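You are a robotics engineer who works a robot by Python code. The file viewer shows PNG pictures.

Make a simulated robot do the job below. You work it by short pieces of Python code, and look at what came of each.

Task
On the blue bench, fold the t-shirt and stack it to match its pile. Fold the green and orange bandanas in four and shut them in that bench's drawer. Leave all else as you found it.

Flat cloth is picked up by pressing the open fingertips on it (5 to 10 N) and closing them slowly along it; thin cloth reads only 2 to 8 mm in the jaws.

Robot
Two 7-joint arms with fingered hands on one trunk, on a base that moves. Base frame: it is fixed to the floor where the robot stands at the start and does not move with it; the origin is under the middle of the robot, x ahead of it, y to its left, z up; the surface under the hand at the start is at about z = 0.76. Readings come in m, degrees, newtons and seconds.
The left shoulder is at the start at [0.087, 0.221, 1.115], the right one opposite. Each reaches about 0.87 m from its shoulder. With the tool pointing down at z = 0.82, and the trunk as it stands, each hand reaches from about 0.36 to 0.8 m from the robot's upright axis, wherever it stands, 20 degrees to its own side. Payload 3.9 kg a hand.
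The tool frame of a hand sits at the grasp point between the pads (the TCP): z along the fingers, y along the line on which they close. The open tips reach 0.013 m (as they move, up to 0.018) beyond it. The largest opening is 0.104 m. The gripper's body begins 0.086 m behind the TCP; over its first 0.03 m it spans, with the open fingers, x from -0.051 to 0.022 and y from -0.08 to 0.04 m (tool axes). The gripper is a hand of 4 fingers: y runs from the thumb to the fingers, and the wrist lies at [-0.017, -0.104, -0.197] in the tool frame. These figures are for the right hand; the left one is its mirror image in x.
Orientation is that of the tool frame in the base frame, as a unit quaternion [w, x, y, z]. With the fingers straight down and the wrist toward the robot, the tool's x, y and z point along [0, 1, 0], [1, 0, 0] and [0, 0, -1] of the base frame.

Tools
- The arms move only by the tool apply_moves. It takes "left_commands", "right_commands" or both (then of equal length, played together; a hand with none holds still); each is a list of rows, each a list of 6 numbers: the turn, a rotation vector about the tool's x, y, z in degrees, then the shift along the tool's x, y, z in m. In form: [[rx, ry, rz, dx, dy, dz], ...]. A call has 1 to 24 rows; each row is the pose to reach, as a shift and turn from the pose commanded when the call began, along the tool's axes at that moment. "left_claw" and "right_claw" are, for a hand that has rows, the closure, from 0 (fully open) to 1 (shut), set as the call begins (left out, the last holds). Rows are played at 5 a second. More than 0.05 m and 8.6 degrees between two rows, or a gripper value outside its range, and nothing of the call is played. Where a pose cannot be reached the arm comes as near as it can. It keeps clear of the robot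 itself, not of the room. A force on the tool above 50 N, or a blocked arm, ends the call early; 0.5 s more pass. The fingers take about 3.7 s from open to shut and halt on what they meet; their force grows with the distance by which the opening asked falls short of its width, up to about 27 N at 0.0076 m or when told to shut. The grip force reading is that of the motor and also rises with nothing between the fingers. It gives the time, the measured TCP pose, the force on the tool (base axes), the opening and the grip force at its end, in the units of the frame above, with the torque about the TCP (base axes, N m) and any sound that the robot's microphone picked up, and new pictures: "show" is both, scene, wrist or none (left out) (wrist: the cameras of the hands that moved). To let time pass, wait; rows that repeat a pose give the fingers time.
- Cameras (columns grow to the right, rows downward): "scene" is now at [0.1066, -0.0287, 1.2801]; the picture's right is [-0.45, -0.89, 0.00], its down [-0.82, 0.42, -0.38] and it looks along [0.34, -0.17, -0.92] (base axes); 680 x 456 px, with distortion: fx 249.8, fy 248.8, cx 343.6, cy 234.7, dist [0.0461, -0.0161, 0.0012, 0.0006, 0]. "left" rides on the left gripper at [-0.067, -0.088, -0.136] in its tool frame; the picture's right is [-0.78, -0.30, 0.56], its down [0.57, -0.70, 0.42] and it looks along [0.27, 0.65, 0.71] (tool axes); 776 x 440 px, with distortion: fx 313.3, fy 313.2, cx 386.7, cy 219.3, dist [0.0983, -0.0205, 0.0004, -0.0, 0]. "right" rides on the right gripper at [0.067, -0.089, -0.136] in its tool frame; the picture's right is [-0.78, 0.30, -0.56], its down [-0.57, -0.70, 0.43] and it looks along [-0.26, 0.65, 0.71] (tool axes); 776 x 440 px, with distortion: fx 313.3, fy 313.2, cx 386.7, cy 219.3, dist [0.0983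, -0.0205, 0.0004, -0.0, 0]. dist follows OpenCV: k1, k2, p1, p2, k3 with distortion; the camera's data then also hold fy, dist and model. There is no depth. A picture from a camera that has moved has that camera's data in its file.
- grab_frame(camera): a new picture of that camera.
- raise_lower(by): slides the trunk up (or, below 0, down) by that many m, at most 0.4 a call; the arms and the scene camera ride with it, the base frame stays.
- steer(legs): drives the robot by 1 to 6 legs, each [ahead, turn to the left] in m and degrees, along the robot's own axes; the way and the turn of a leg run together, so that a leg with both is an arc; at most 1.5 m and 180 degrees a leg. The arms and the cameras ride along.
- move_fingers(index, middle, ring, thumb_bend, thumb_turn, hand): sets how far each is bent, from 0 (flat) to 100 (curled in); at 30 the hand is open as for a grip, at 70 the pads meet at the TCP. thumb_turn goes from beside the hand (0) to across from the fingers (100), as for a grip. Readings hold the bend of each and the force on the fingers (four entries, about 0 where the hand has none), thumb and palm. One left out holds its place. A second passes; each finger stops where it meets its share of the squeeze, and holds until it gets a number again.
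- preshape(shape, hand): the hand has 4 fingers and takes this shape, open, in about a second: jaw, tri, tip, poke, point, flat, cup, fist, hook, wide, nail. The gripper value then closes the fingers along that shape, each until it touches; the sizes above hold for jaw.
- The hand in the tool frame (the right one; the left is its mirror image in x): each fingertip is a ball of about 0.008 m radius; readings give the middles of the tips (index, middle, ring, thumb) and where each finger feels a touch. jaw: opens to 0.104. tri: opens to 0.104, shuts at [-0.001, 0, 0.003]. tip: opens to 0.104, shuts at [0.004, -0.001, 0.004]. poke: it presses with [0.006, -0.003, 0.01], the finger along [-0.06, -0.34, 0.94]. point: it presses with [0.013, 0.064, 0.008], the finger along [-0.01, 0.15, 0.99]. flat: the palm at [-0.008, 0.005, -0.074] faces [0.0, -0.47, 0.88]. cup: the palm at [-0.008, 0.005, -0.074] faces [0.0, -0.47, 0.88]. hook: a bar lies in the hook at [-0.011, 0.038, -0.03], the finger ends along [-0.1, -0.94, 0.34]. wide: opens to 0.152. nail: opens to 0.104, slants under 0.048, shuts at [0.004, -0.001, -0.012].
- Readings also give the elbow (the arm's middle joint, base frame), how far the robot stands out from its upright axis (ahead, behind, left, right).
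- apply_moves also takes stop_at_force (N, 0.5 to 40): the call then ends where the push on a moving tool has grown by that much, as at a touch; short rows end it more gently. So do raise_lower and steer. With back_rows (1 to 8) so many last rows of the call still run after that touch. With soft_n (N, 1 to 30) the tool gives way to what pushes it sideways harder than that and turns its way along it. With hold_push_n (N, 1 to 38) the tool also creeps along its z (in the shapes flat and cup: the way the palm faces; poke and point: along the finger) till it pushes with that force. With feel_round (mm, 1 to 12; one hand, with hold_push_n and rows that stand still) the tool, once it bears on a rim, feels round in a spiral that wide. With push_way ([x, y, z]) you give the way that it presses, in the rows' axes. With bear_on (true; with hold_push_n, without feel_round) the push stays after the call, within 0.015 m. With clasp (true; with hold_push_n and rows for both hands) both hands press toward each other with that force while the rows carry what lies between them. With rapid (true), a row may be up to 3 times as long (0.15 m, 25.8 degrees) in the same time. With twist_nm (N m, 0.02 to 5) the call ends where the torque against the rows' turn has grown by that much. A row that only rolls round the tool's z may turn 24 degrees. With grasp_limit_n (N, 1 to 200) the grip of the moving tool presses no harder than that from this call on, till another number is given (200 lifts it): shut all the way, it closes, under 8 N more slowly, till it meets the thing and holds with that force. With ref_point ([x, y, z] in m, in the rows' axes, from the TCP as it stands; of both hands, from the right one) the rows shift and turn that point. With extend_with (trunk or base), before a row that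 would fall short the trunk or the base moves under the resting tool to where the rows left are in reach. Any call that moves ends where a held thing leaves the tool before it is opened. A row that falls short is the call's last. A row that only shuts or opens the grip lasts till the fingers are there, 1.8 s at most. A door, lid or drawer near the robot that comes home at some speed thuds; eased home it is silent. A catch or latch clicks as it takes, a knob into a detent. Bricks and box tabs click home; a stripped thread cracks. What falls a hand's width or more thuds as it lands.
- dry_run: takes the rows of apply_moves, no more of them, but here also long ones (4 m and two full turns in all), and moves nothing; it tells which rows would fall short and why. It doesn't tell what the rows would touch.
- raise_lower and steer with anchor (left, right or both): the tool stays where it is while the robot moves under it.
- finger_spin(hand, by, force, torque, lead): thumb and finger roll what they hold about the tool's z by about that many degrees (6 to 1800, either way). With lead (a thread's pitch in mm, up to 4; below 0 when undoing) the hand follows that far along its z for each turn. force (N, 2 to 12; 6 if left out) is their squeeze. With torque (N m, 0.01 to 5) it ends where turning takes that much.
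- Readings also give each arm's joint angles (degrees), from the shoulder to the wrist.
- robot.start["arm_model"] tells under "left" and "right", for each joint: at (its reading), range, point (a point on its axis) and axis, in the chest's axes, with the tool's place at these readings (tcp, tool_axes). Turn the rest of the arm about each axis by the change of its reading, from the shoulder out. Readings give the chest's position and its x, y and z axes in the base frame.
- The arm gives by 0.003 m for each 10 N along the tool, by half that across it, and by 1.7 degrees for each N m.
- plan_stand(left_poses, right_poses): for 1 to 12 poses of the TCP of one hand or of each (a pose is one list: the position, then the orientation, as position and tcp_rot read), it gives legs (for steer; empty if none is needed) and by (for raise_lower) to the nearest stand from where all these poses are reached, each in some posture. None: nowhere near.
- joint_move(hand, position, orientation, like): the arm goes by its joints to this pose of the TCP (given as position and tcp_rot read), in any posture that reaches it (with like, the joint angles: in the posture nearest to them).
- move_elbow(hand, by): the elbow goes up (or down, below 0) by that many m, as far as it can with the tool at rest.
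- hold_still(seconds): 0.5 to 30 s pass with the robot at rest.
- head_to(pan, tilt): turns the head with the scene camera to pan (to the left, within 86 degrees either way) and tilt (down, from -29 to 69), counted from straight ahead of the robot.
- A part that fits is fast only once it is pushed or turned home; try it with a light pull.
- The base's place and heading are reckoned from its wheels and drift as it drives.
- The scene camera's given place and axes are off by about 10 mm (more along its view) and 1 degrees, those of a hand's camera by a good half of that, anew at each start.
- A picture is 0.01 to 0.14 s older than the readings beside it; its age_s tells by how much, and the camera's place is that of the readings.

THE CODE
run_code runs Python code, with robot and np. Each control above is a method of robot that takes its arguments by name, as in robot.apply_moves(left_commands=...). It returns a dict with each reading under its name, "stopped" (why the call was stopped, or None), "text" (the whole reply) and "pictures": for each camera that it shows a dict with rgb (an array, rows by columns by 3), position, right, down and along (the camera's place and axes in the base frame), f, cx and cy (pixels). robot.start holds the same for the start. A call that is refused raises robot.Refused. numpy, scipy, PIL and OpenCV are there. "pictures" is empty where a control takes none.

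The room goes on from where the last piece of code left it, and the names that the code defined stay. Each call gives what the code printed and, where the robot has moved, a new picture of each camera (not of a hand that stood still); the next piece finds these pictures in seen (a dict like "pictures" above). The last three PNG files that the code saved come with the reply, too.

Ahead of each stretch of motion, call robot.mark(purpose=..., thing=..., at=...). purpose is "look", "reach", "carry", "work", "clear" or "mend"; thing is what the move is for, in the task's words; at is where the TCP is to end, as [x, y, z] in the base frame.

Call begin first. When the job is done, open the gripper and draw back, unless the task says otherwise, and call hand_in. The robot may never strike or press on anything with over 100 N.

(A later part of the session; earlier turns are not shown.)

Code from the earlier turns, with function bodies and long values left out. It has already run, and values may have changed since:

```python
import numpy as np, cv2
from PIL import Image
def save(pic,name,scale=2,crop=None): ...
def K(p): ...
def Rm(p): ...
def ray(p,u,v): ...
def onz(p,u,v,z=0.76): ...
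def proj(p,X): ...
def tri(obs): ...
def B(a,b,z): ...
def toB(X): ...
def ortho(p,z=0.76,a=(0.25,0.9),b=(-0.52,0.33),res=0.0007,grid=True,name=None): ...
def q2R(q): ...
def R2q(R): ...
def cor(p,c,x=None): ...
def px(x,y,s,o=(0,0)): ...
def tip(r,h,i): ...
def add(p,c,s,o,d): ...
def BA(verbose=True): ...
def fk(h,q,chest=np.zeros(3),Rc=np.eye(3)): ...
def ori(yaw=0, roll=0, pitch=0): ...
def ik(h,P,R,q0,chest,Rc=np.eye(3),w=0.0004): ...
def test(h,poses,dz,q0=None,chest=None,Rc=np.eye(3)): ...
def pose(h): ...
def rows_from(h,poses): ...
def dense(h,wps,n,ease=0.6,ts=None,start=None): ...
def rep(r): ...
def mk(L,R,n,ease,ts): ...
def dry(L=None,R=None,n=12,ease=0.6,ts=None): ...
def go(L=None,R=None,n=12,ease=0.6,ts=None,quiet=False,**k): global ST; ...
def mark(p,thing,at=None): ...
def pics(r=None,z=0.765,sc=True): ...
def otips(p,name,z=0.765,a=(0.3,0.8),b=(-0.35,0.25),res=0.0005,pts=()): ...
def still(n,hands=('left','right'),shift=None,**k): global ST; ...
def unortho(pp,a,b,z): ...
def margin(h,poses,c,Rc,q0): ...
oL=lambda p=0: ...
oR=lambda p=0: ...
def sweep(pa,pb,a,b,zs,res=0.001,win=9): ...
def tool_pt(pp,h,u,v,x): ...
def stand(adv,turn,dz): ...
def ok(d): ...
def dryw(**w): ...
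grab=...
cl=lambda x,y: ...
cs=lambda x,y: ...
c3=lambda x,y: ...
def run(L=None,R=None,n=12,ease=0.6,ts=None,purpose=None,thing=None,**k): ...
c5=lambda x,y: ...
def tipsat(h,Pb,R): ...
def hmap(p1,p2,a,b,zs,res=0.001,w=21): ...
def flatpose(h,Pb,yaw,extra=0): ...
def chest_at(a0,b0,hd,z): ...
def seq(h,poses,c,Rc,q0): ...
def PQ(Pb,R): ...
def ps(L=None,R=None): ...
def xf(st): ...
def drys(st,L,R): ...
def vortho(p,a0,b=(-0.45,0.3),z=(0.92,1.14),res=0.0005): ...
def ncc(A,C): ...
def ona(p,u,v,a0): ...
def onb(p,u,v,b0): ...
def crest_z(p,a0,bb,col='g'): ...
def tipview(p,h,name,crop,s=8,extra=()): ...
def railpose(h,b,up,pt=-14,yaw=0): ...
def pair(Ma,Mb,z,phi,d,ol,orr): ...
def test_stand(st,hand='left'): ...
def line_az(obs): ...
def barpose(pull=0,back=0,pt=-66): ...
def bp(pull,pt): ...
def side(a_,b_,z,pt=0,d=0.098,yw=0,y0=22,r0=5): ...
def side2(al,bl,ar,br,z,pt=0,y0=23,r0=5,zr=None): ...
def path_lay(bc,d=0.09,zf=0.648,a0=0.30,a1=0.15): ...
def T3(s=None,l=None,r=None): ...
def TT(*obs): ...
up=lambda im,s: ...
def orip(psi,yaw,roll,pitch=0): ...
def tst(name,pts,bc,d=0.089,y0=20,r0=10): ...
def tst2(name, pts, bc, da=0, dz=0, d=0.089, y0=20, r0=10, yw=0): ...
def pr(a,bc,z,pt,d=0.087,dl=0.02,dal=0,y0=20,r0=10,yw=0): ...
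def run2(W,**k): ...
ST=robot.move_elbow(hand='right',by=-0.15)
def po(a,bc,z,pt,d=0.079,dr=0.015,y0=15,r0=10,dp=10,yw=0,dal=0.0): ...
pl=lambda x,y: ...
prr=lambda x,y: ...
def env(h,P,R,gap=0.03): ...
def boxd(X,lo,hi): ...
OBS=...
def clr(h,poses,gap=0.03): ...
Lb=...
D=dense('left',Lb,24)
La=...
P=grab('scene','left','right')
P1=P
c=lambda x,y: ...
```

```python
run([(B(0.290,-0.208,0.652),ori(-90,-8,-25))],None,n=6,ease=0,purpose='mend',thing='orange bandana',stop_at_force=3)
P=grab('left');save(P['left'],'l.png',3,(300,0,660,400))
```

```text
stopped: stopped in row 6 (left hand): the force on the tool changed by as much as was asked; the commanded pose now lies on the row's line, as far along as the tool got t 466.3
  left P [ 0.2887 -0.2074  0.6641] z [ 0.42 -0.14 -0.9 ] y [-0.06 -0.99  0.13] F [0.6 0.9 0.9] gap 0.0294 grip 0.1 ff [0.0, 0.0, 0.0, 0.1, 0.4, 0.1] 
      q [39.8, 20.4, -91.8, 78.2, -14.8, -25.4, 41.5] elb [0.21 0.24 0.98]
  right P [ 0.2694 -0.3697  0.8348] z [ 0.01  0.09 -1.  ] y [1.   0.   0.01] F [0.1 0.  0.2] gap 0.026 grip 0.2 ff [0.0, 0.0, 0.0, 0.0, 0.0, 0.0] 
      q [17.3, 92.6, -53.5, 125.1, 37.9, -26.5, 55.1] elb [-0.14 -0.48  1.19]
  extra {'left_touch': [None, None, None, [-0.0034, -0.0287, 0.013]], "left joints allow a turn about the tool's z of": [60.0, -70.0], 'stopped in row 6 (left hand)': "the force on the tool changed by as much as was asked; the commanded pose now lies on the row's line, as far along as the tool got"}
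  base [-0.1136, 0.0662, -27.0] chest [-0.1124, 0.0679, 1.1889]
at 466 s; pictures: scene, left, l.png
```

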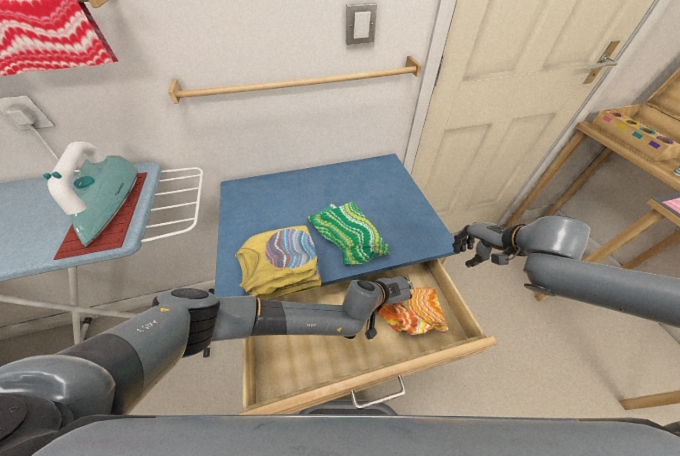

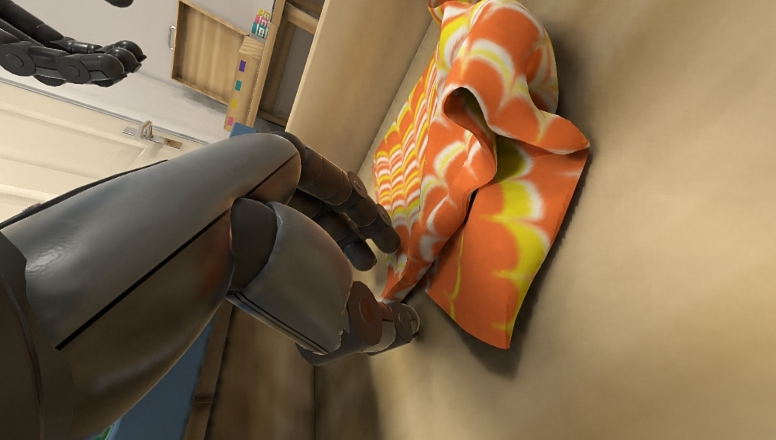

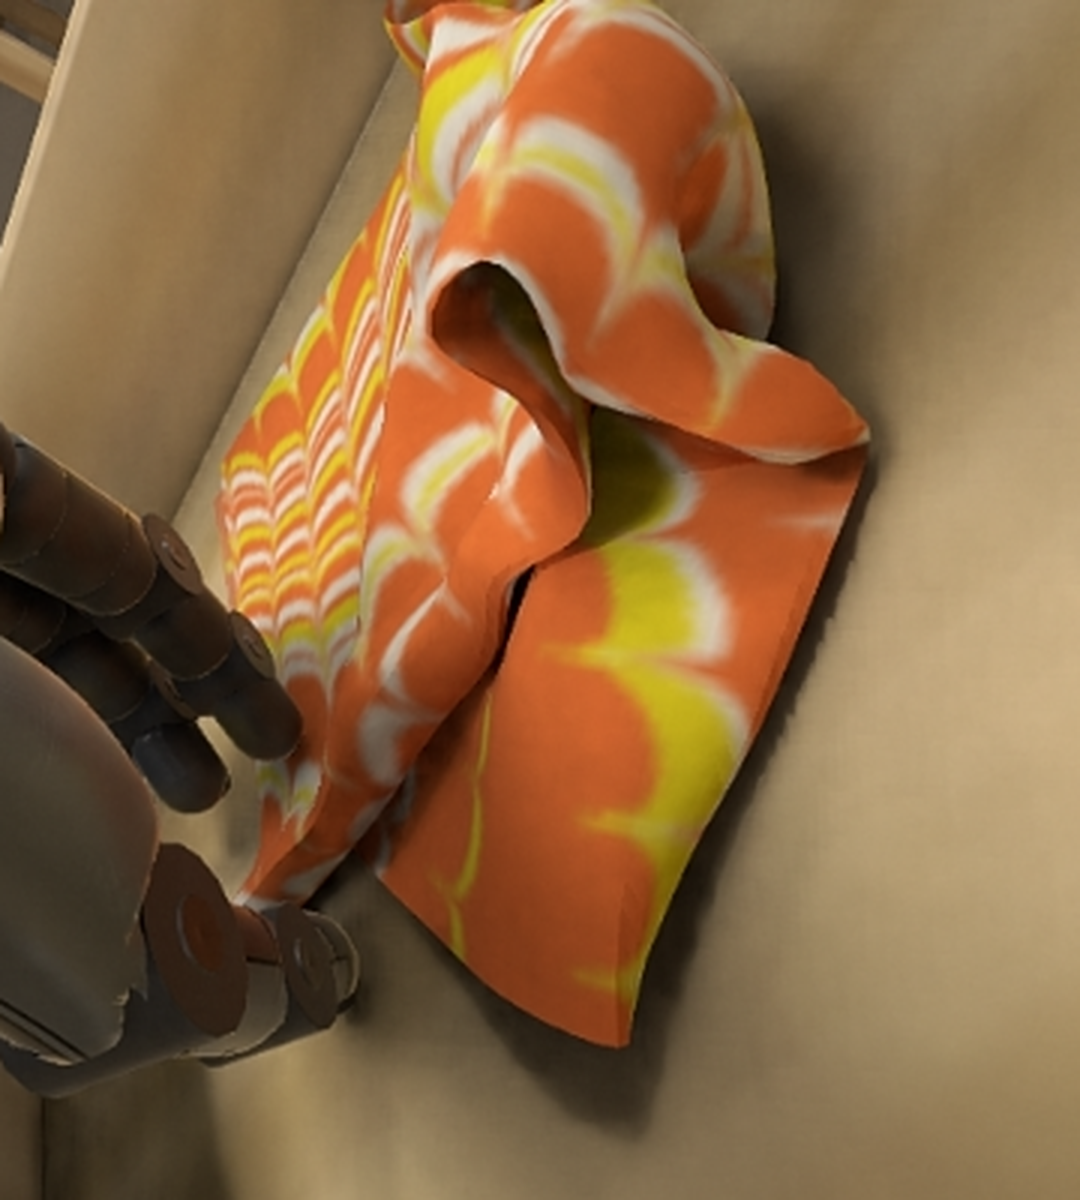

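```python
mark('mend','orange bandana',pose('left')[0])
still(7,hands=('left',),hold_push_n=3,left_claw=1.0)
P=grab('left');save(P['left'],'l.png',3,(300,0,660,400))
```

```text
stopped: None t 469.4
  left P [ 0.2892 -0.2083  0.663 ] z [ 0.42 -0.14 -0.9 ] y [-0.05 -0.99  0.13] F [0.8 1.2 3.1] gap 0.0 grip 26.9 ff [0.0, 0.1, 0.0, 0.1, 0.0, 0.0] 
      q [39.4, 20.0, -91.4, 77.7, -15.1, -25.6, 41.7] elb [0.2  0.24 0.97]
  right P [ 0.2694 -0.3697  0.8349] z [ 0.01  0.08 -1.  ] y [1.   0.   0.01] F [0.3 0.1 0.1] gap 0.026 grip 0.1 ff [0.0, 0.0, 0.0, 0.0, 0.1, 0.0] 
      q [17.3, 92.6, -53.5, 125.1, 37.9, -26.5, 55.1] elb [-0.14 -0.48  1.19]
  extra {'left_mean force': [0.99, 0.9, 2.98], 'right_mean force': [0.23, -0.01, 0.08], "left joints allow a turn about the tool's z of": [60.0, -70.0]}
  base [-0.1136, 0.0662, -27.0] chest [-0.1124, 0.068, 1.1889]
at 470 s; pictures: scene, left, l.png
```

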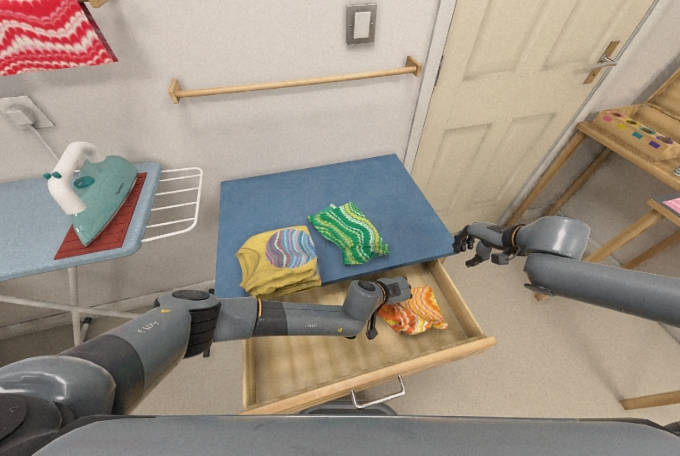

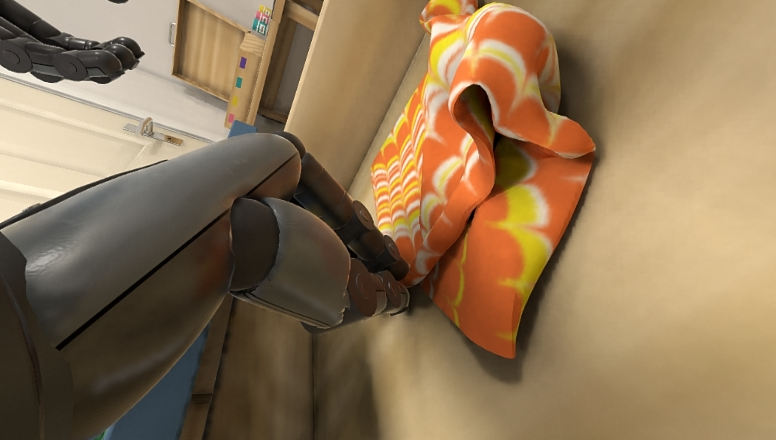

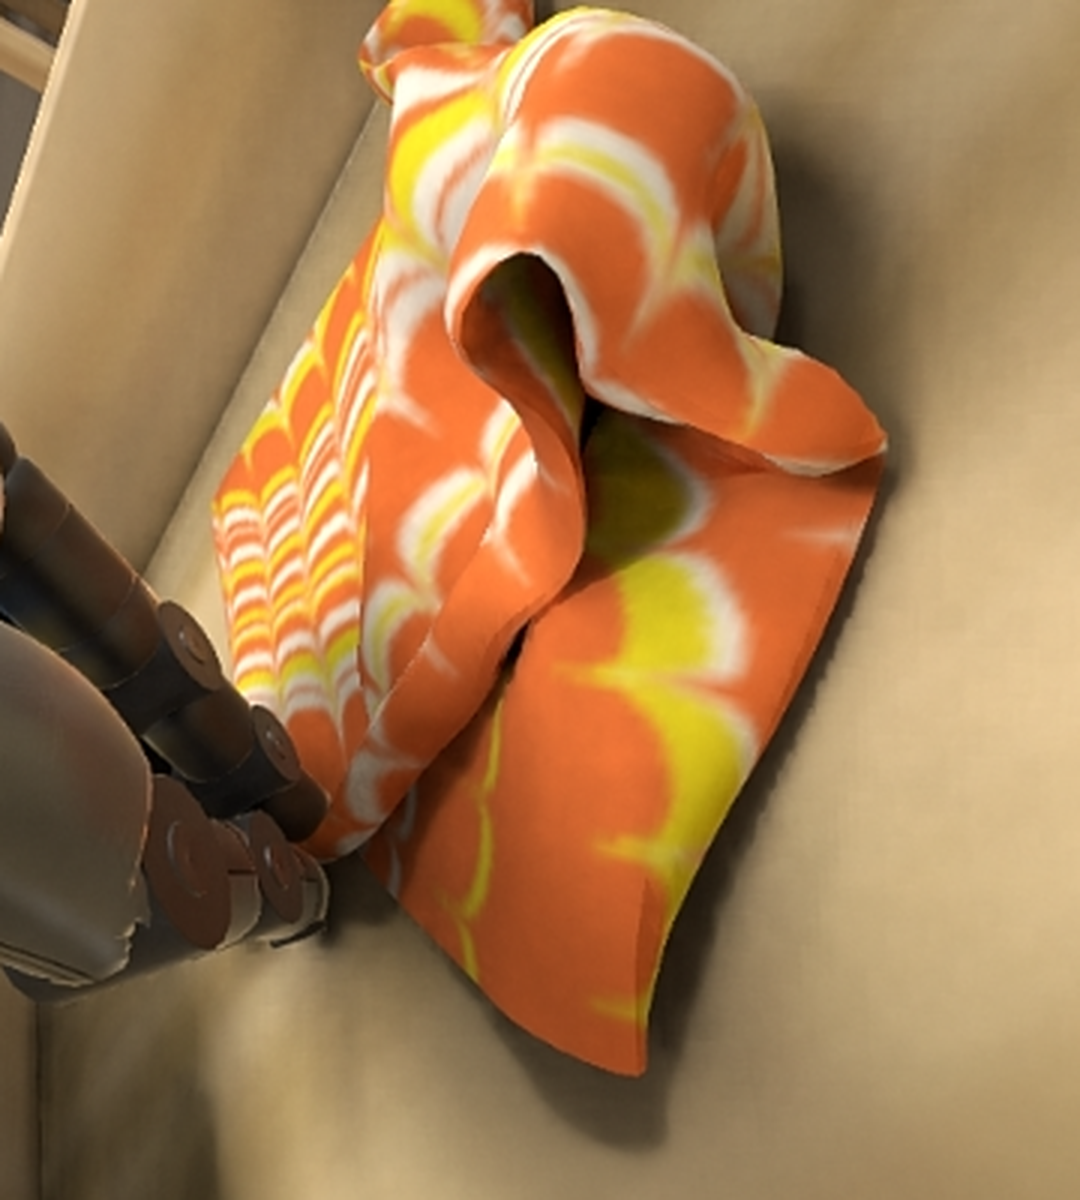

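```python
run([(B(0.284,-0.208,0.685),ori(-90,-8,-25)),(B(0.268,-0.208,0.725),ori(-86,-8,-23))],None,n=7,purpose='mend',thing='orange bandana')
P=grab('scene','left','right');save(P['left'],'l.png',2.6,(300,0,720,440));save(P['right'],'r.png',3,(0,130,330,440))
ortho(P['scene'],0.655,(0.05,0.4),(-0.42,-0.05),0.0004,name='o.png')
```

```text
stopped: None t 471.5
  left P [ 0.2686 -0.2076  0.7232] z [ 0.38 -0.14 -0.91] y [ 0.01 -0.99  0.15] F [0.7 1.  0.1] gap 0.0 grip 27.0 ff [0.0, 0.1, 0.0, 0.0, 0.1, 0.1] 
      q [42.5, 25.2, -91.2, 93.7, -8.2, -36.3, 41.1] elb [0.22 0.26 0.99]
  right P [ 0.2696 -0.3699  0.8348] z [ 0.01  0.09 -1.  ] y [1.   0.   0.01] F [ 0.1 -0.1  0.2] gap 0.026 grip 0.1 ff [0.0, 0.1, 0.1, 0.1, 0.1, 0.1] 
      q [17.3, 92.6, -53.5, 125.1, 37.9, -26.5, 55.1] elb [-0.14 -0.48  1.19]
  extra {"left joints allow a turn about the tool's z of": [70.0, -80.0]}
  base [-0.1136, 0.0662, -27.0] chest [-0.1122, 0.0677, 1.1889]
at 472 s; pictures: scene, left, l.png, r.png, o.png
```

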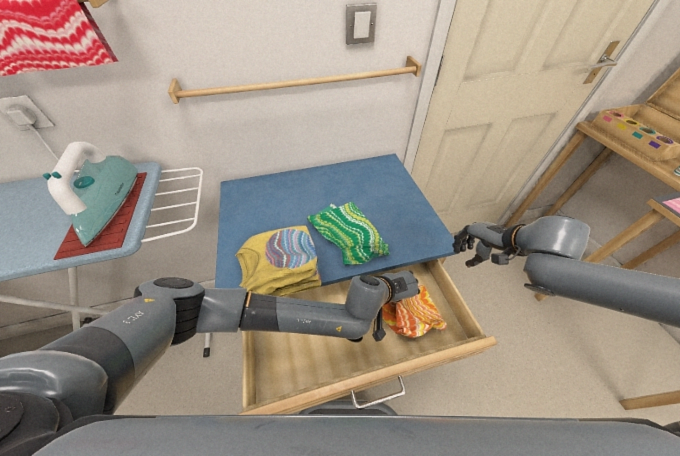

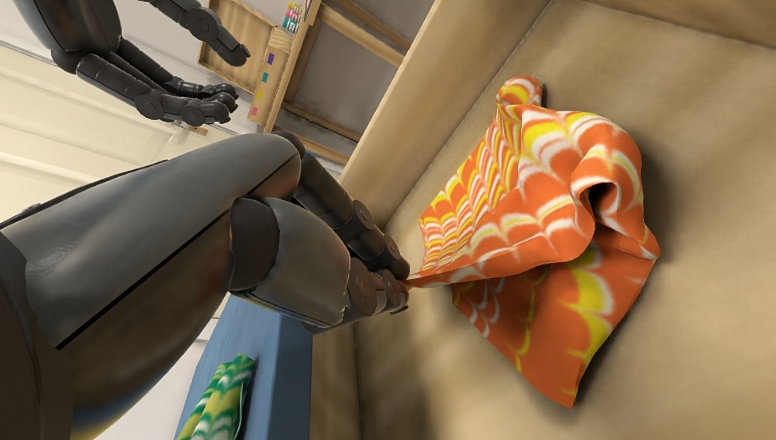

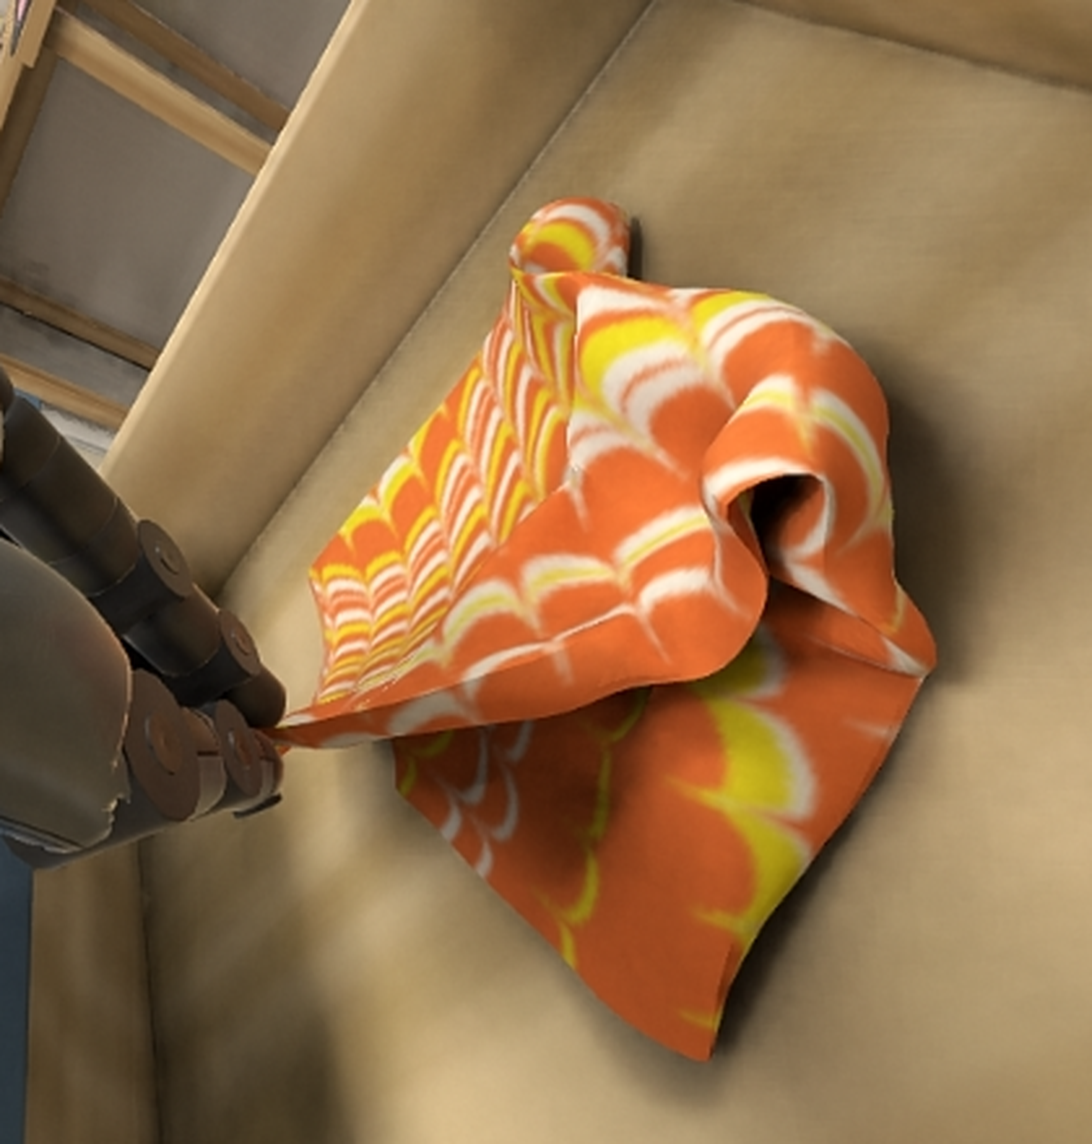

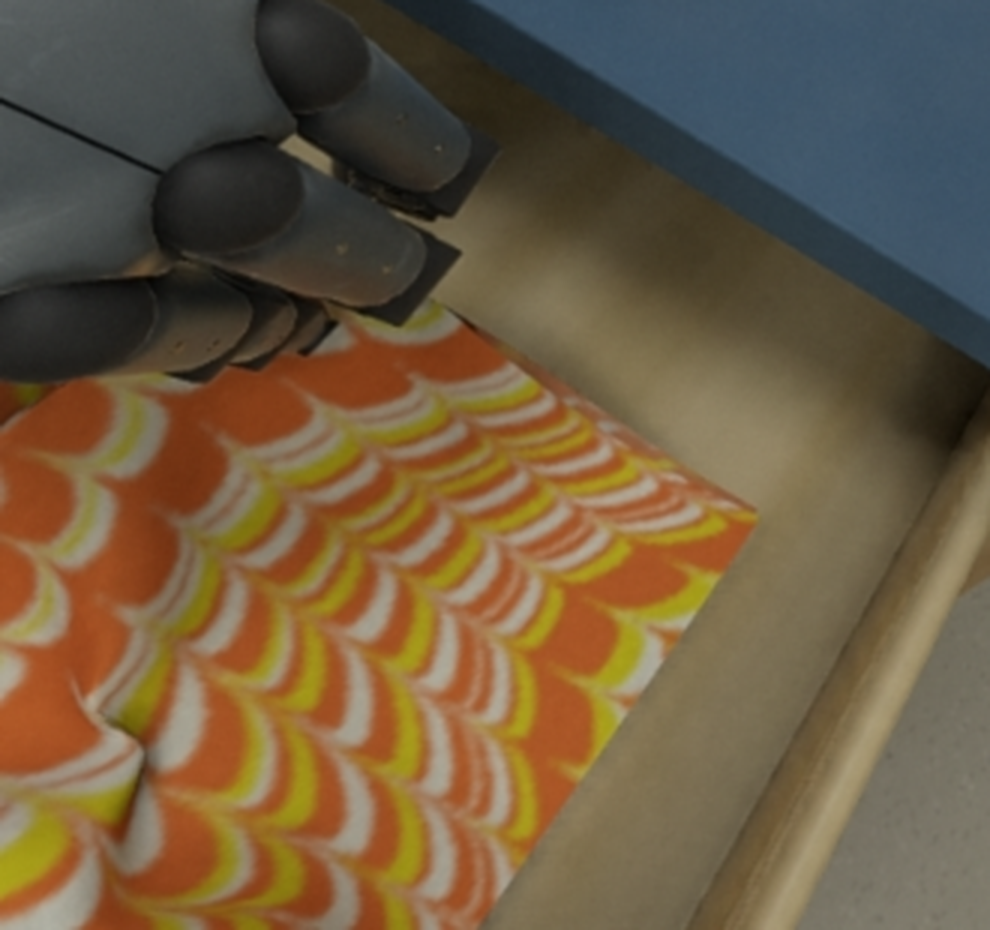

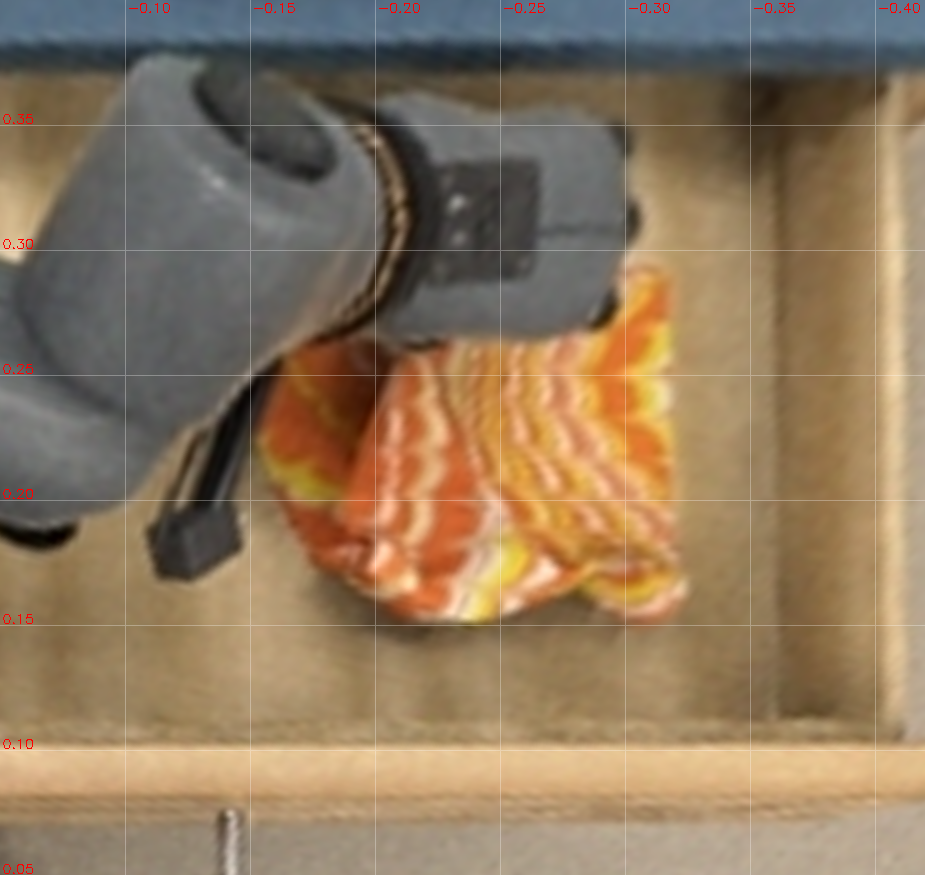

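```python
W=[(B(0.262,-0.218,0.770),ori(-80,-8,-20))]
print(clr('left',dense('left',W,6),0.0))
run(W,None,n=6,purpose='mend',thing='orange bandana')
P=grab('scene','left','right');save(P['left'],'l.png',2.6,(300,0,720,440));save(P['right'],'r.png',3,(0,130,330,440))
ortho(P['scene'],0.655,(0.05,0.4),(-0.42,-0.05),0.0004,name='o.png')
```

```text
{'edge': np.float64(0.015), 'front': np.float64(0.122), 'rwall': np.float64(0.119), 'pile': np.float64(0.121)}
stopped: None t 473.6
  left P [ 0.2622 -0.2174  0.7697] z [ 0.34 -0.14 -0.93] y [ 0.11 -0.97  0.19] F [0.4 0.8 0.2] gap 0.0 grip 26.5 ff [0.0, 0.0, 0.0, 0.0, 0.0, 0.0] 
      q [43.7, 25.9, -88.4, 101.0, -4.5, -43.8, 44.0] elb [0.23 0.26 1.  ]
  right P [ 0.2695 -0.3699  0.8348] z [ 0.01  0.09 -1.  ] y [1.   0.   0.01] F [ 0.2 -0.1  0. ] gap 0.026 grip 0.0 ff [0.0, 0.0, 0.0, 0.0, 0.1, 0.0] 
      q [17.3, 92.6, -53.5, 125.1, 37.9, -26.5, 55.1] elb [-0.14 -0.48  1.19]
  extra {"left joints allow a turn about the tool's z of": [60.0, -80.0]}
  base [-0.1136, 0.0662, -27.0] chest [-0.1123, 0.0678, 1.189]
at 474 s; pictures: scene, left, l.png, r.png, o.png
```

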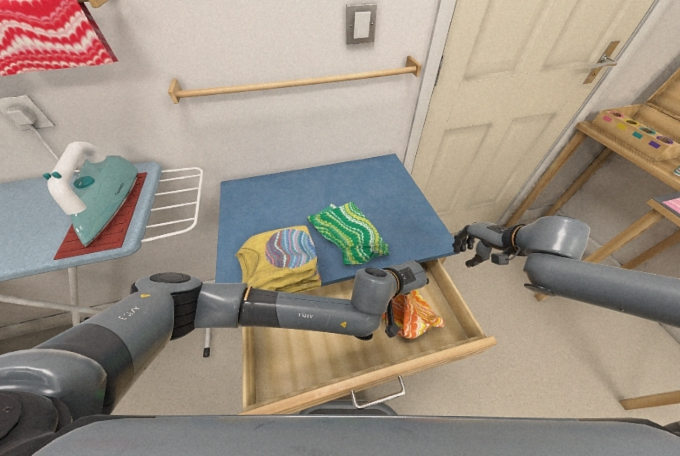

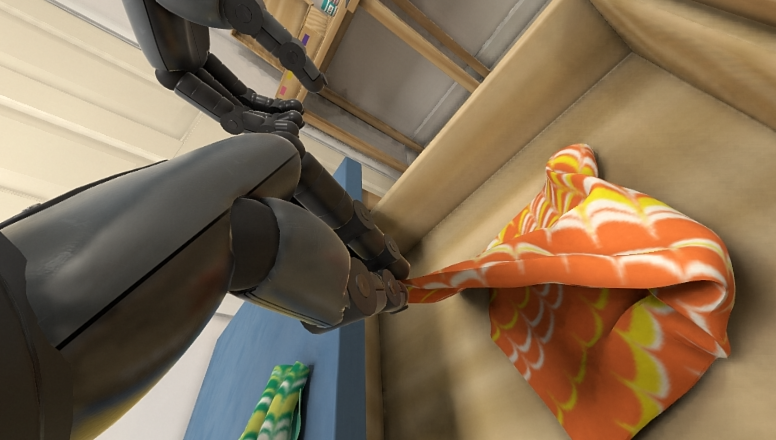

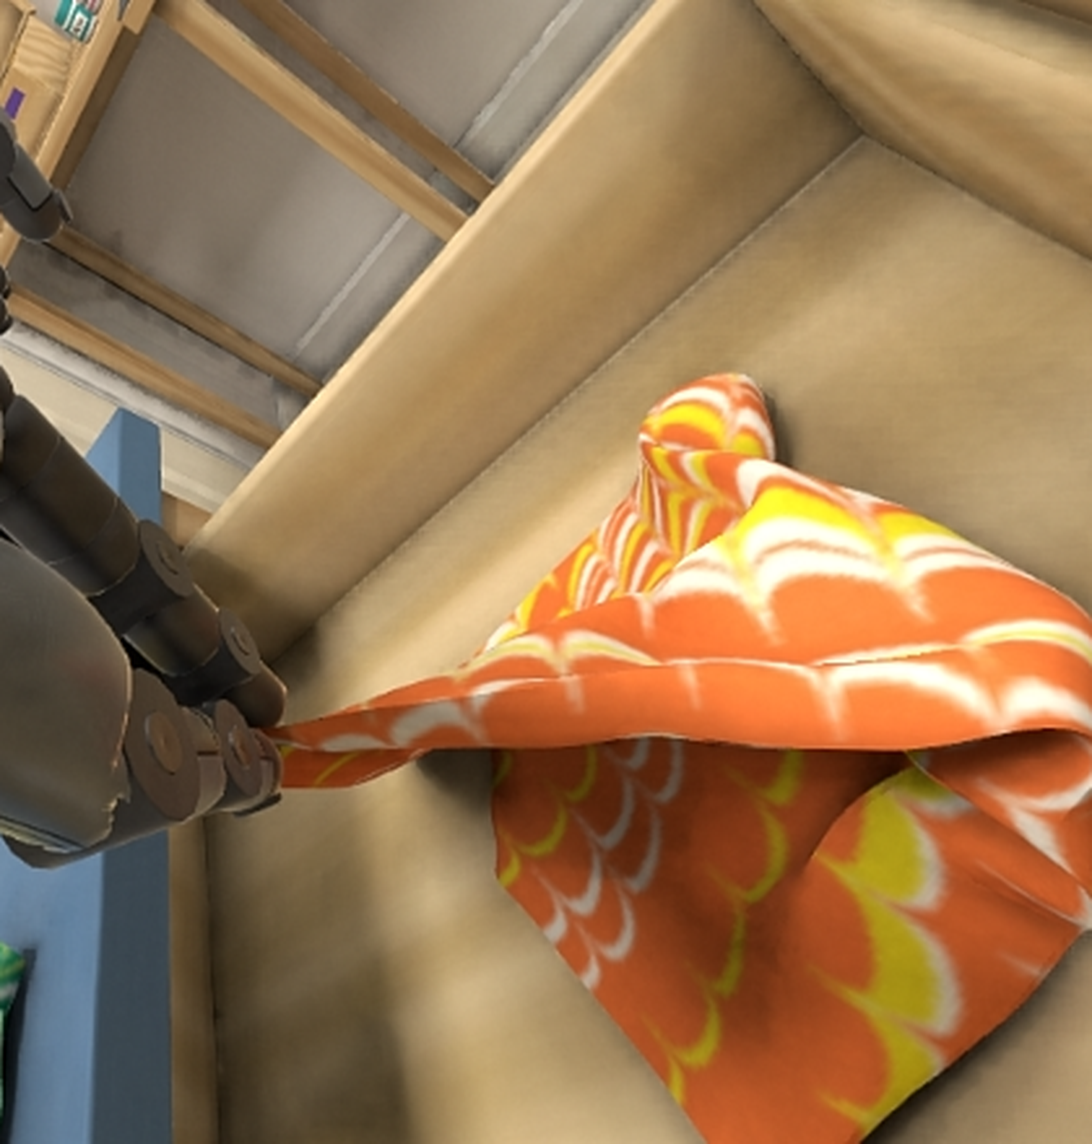

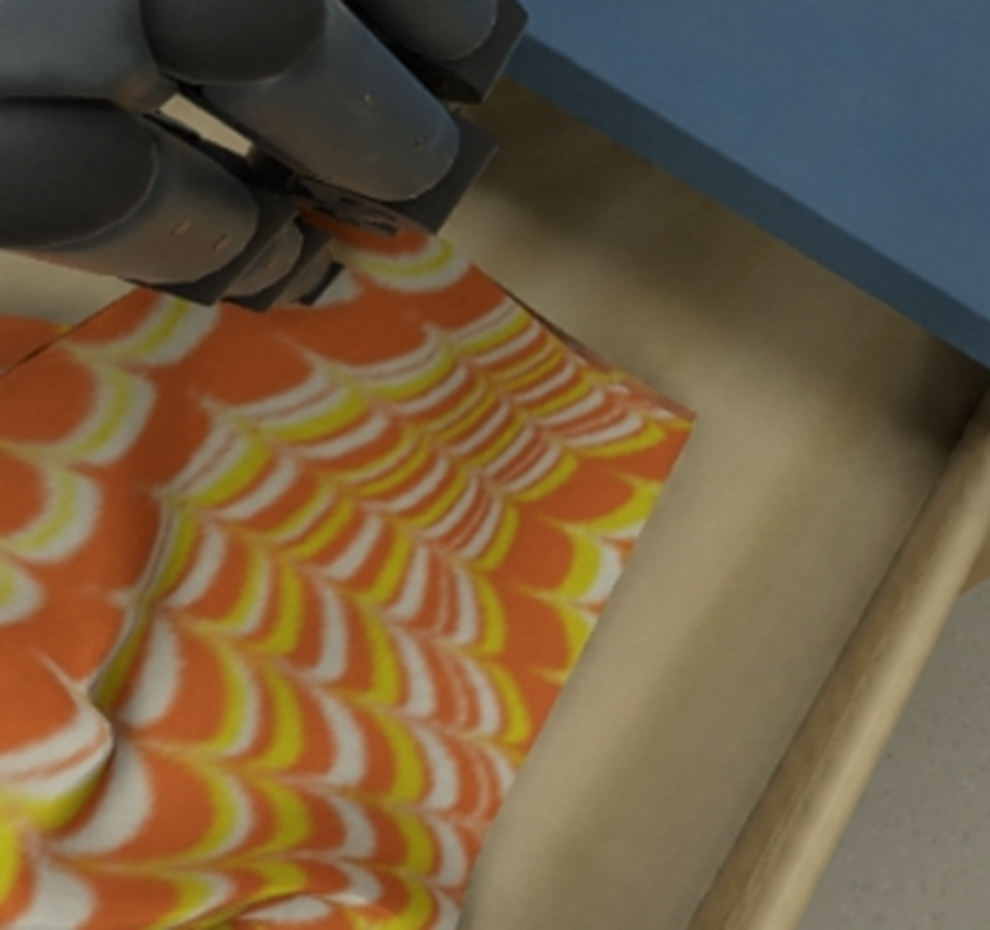

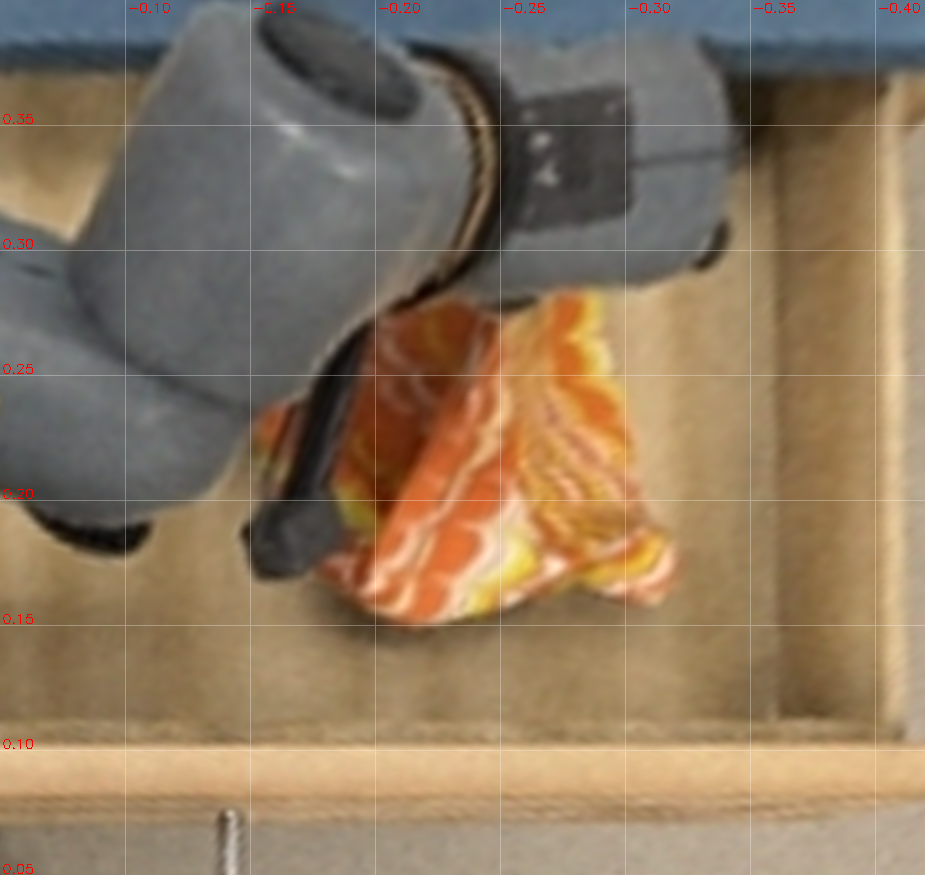

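```python
a=ortho(P['left'],0.654,(0.1,0.35),(-0.38,-0.1),0.0004);b=ortho(P['right'],0.654,(0.1,0.35),(-0.38,-0.1),0.0004)
Image.fromarray(np.hstack([a,b])).save('o.png')
for i in range(4): print(toB(tip(ST,'left',i)).round(3))
```

```text
[ 0.258 -0.223  0.763]
[ 0.273 -0.215  0.771]
[ 0.289 -0.213  0.779]
[ 0.264 -0.209  0.765]
at 474 s; pictures: o.png
```

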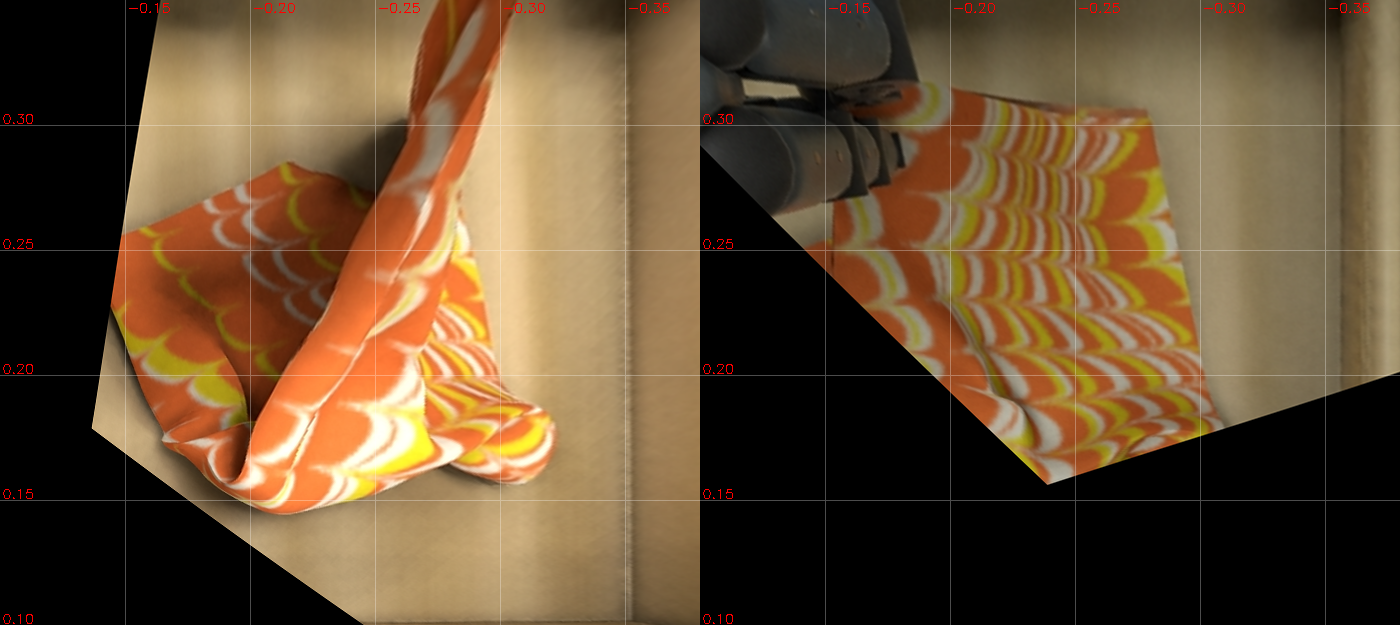

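```python
def camat(pic,h,Pn,Rn):
    P0,R0=pose(h);q=dict(pic)
    q['position']=Pn+Rn@R0.T@(np.array(pic['position'])-P0)
    for k in ('right','down','along'): q[k]=Rn@R0.T@np.array(pic[k])
    return q
prev=camat(P['left'],'left',B(0.2686,-0.2076,0.7232),ori(-86,-8,-23))
print('kink',TT((prev,300+398/2.6,790/2.6),(P['left'],300+498/2.6,877/2.6)))
print('turn',TT((prev,300+925/2.6,678/2.6),(P['left'],727,358)))
print('corner prev',[toB(onz(prev,572,408,z)).round(3) for z in (0.652,0.66)])
save(P['left'],'l.png',6,(420,240,620,440))
```

```text
kink (array([ 0.286, -0.216,  0.652]), array([0.0002, 0.0002]))
turn (array([ 0.172, -0.16 ,  0.671]), array([0.0012, 0.0012]))
corner prev [array([ 0.243, -0.136,  0.652]), array([ 0.238, -0.134,  0.66 ])]
at 474 s; pictures: l.png
```

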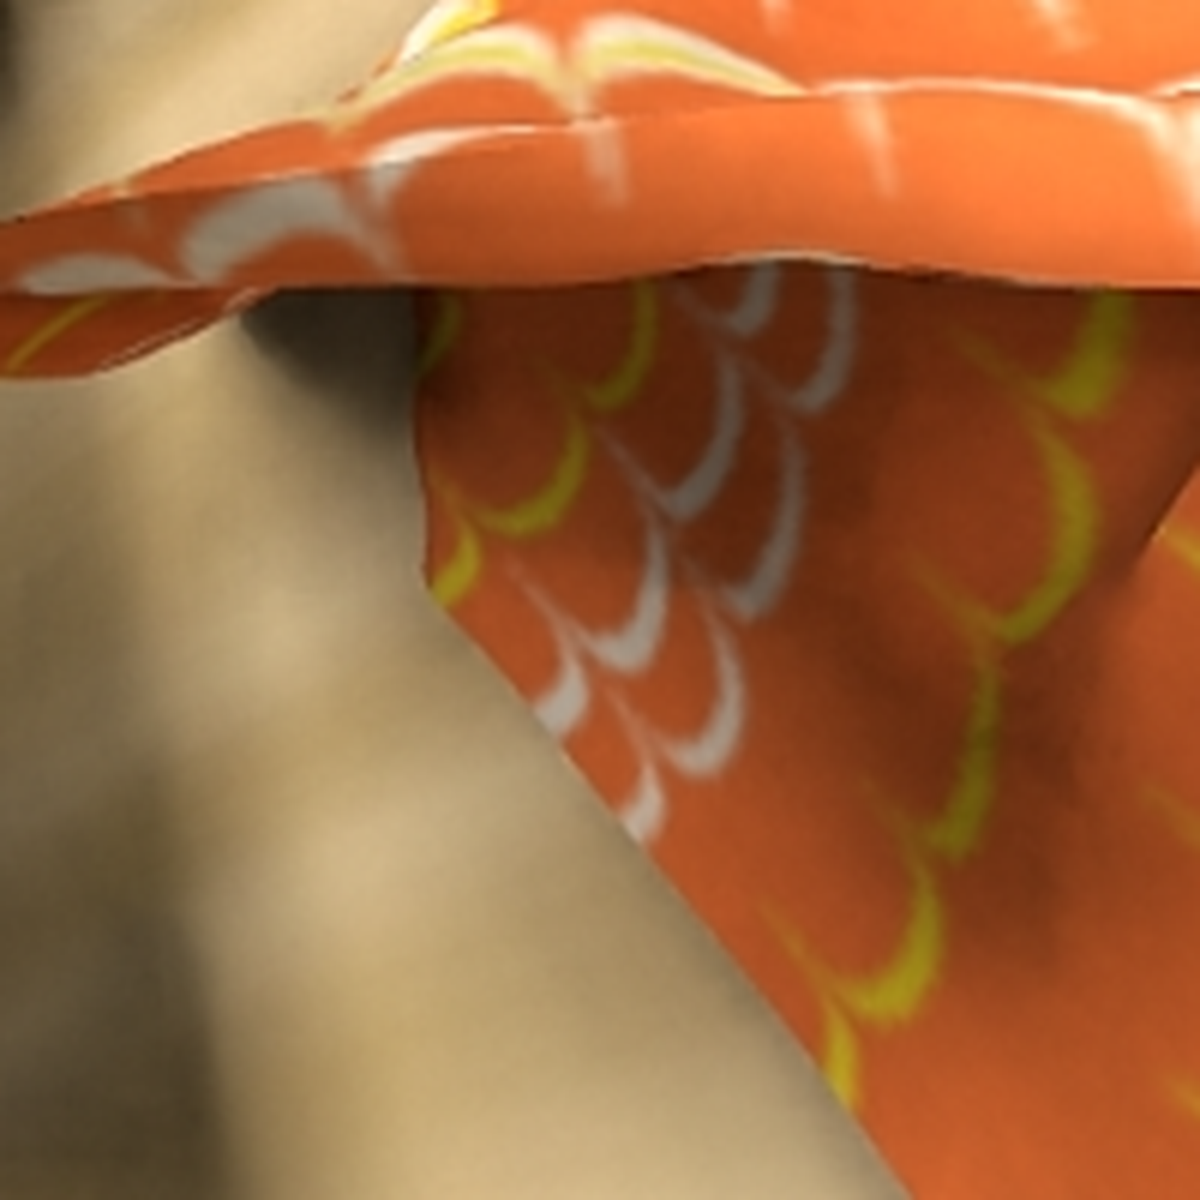

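```python
W=[(B(0.228,-0.195,0.752),ori(-72,-8,-16)),(B(0.208,-0.165,0.715),ori(-64,-8,-12)),(B(0.222,-0.148,0.686),ori(-62,-8,-12)),(B(0.231,-0.143,0.673),ori(-62,-8,-12))]
print(clr('left',dense('left',W,14),0.0))
run(W,None,n=14,purpose='mend',thing='orange bandana')
P=grab('scene','left','right');save(P['left'],'l.png',2.4,(300,0,776,440));save(P['right'],'r.png',3,(0,130,330,440))
ortho(P['scene'],0.655,(0.05,0.4),(-0.42,-0.05),0.0004,name='o.png')
```

```text
{'edge': np.float64(0.027), 'front': np.float64(0.049), 'rwall': np.float64(0.127), 'pile': np.float64(0.107)}
stopped: None t 477.0
  left P [ 0.2305 -0.1432  0.6729] z [ 0.21 -0.14 -0.97] y [ 0.43 -0.88  0.22] F [0.3 0.6 0.4] gap 0.0 grip 27.1 ff [0.0, 0.0, 0.0, 0.0, 0.0, 0.1] 
      q [23.1, 29.2, -85.0, 95.1, -25.9, -39.4, 65.2] elb [0.15 0.31 0.95]
  right P [ 0.2696 -0.3699  0.8348] z [ 0.01  0.09 -1.  ] y [1.   0.   0.01] F [ 0.2 -0.2  0.2] gap 0.026 grip 0.1 ff [0.0, 0.0, 0.0, 0.0, 0.1, 0.0] 
      q [17.3, 92.7, -53.5, 125.2, 37.9, -26.5, 55.1] elb [-0.14 -0.48  1.19]
  extra {"left joints allow a turn about the tool's z of": [150.0, -80.0]}
  base [-0.1136, 0.0662, -27.0] chest [-0.1122, 0.0677, 1.1887]
at 477 s; pictures: scene, left, l.png, r.png, o.png
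```

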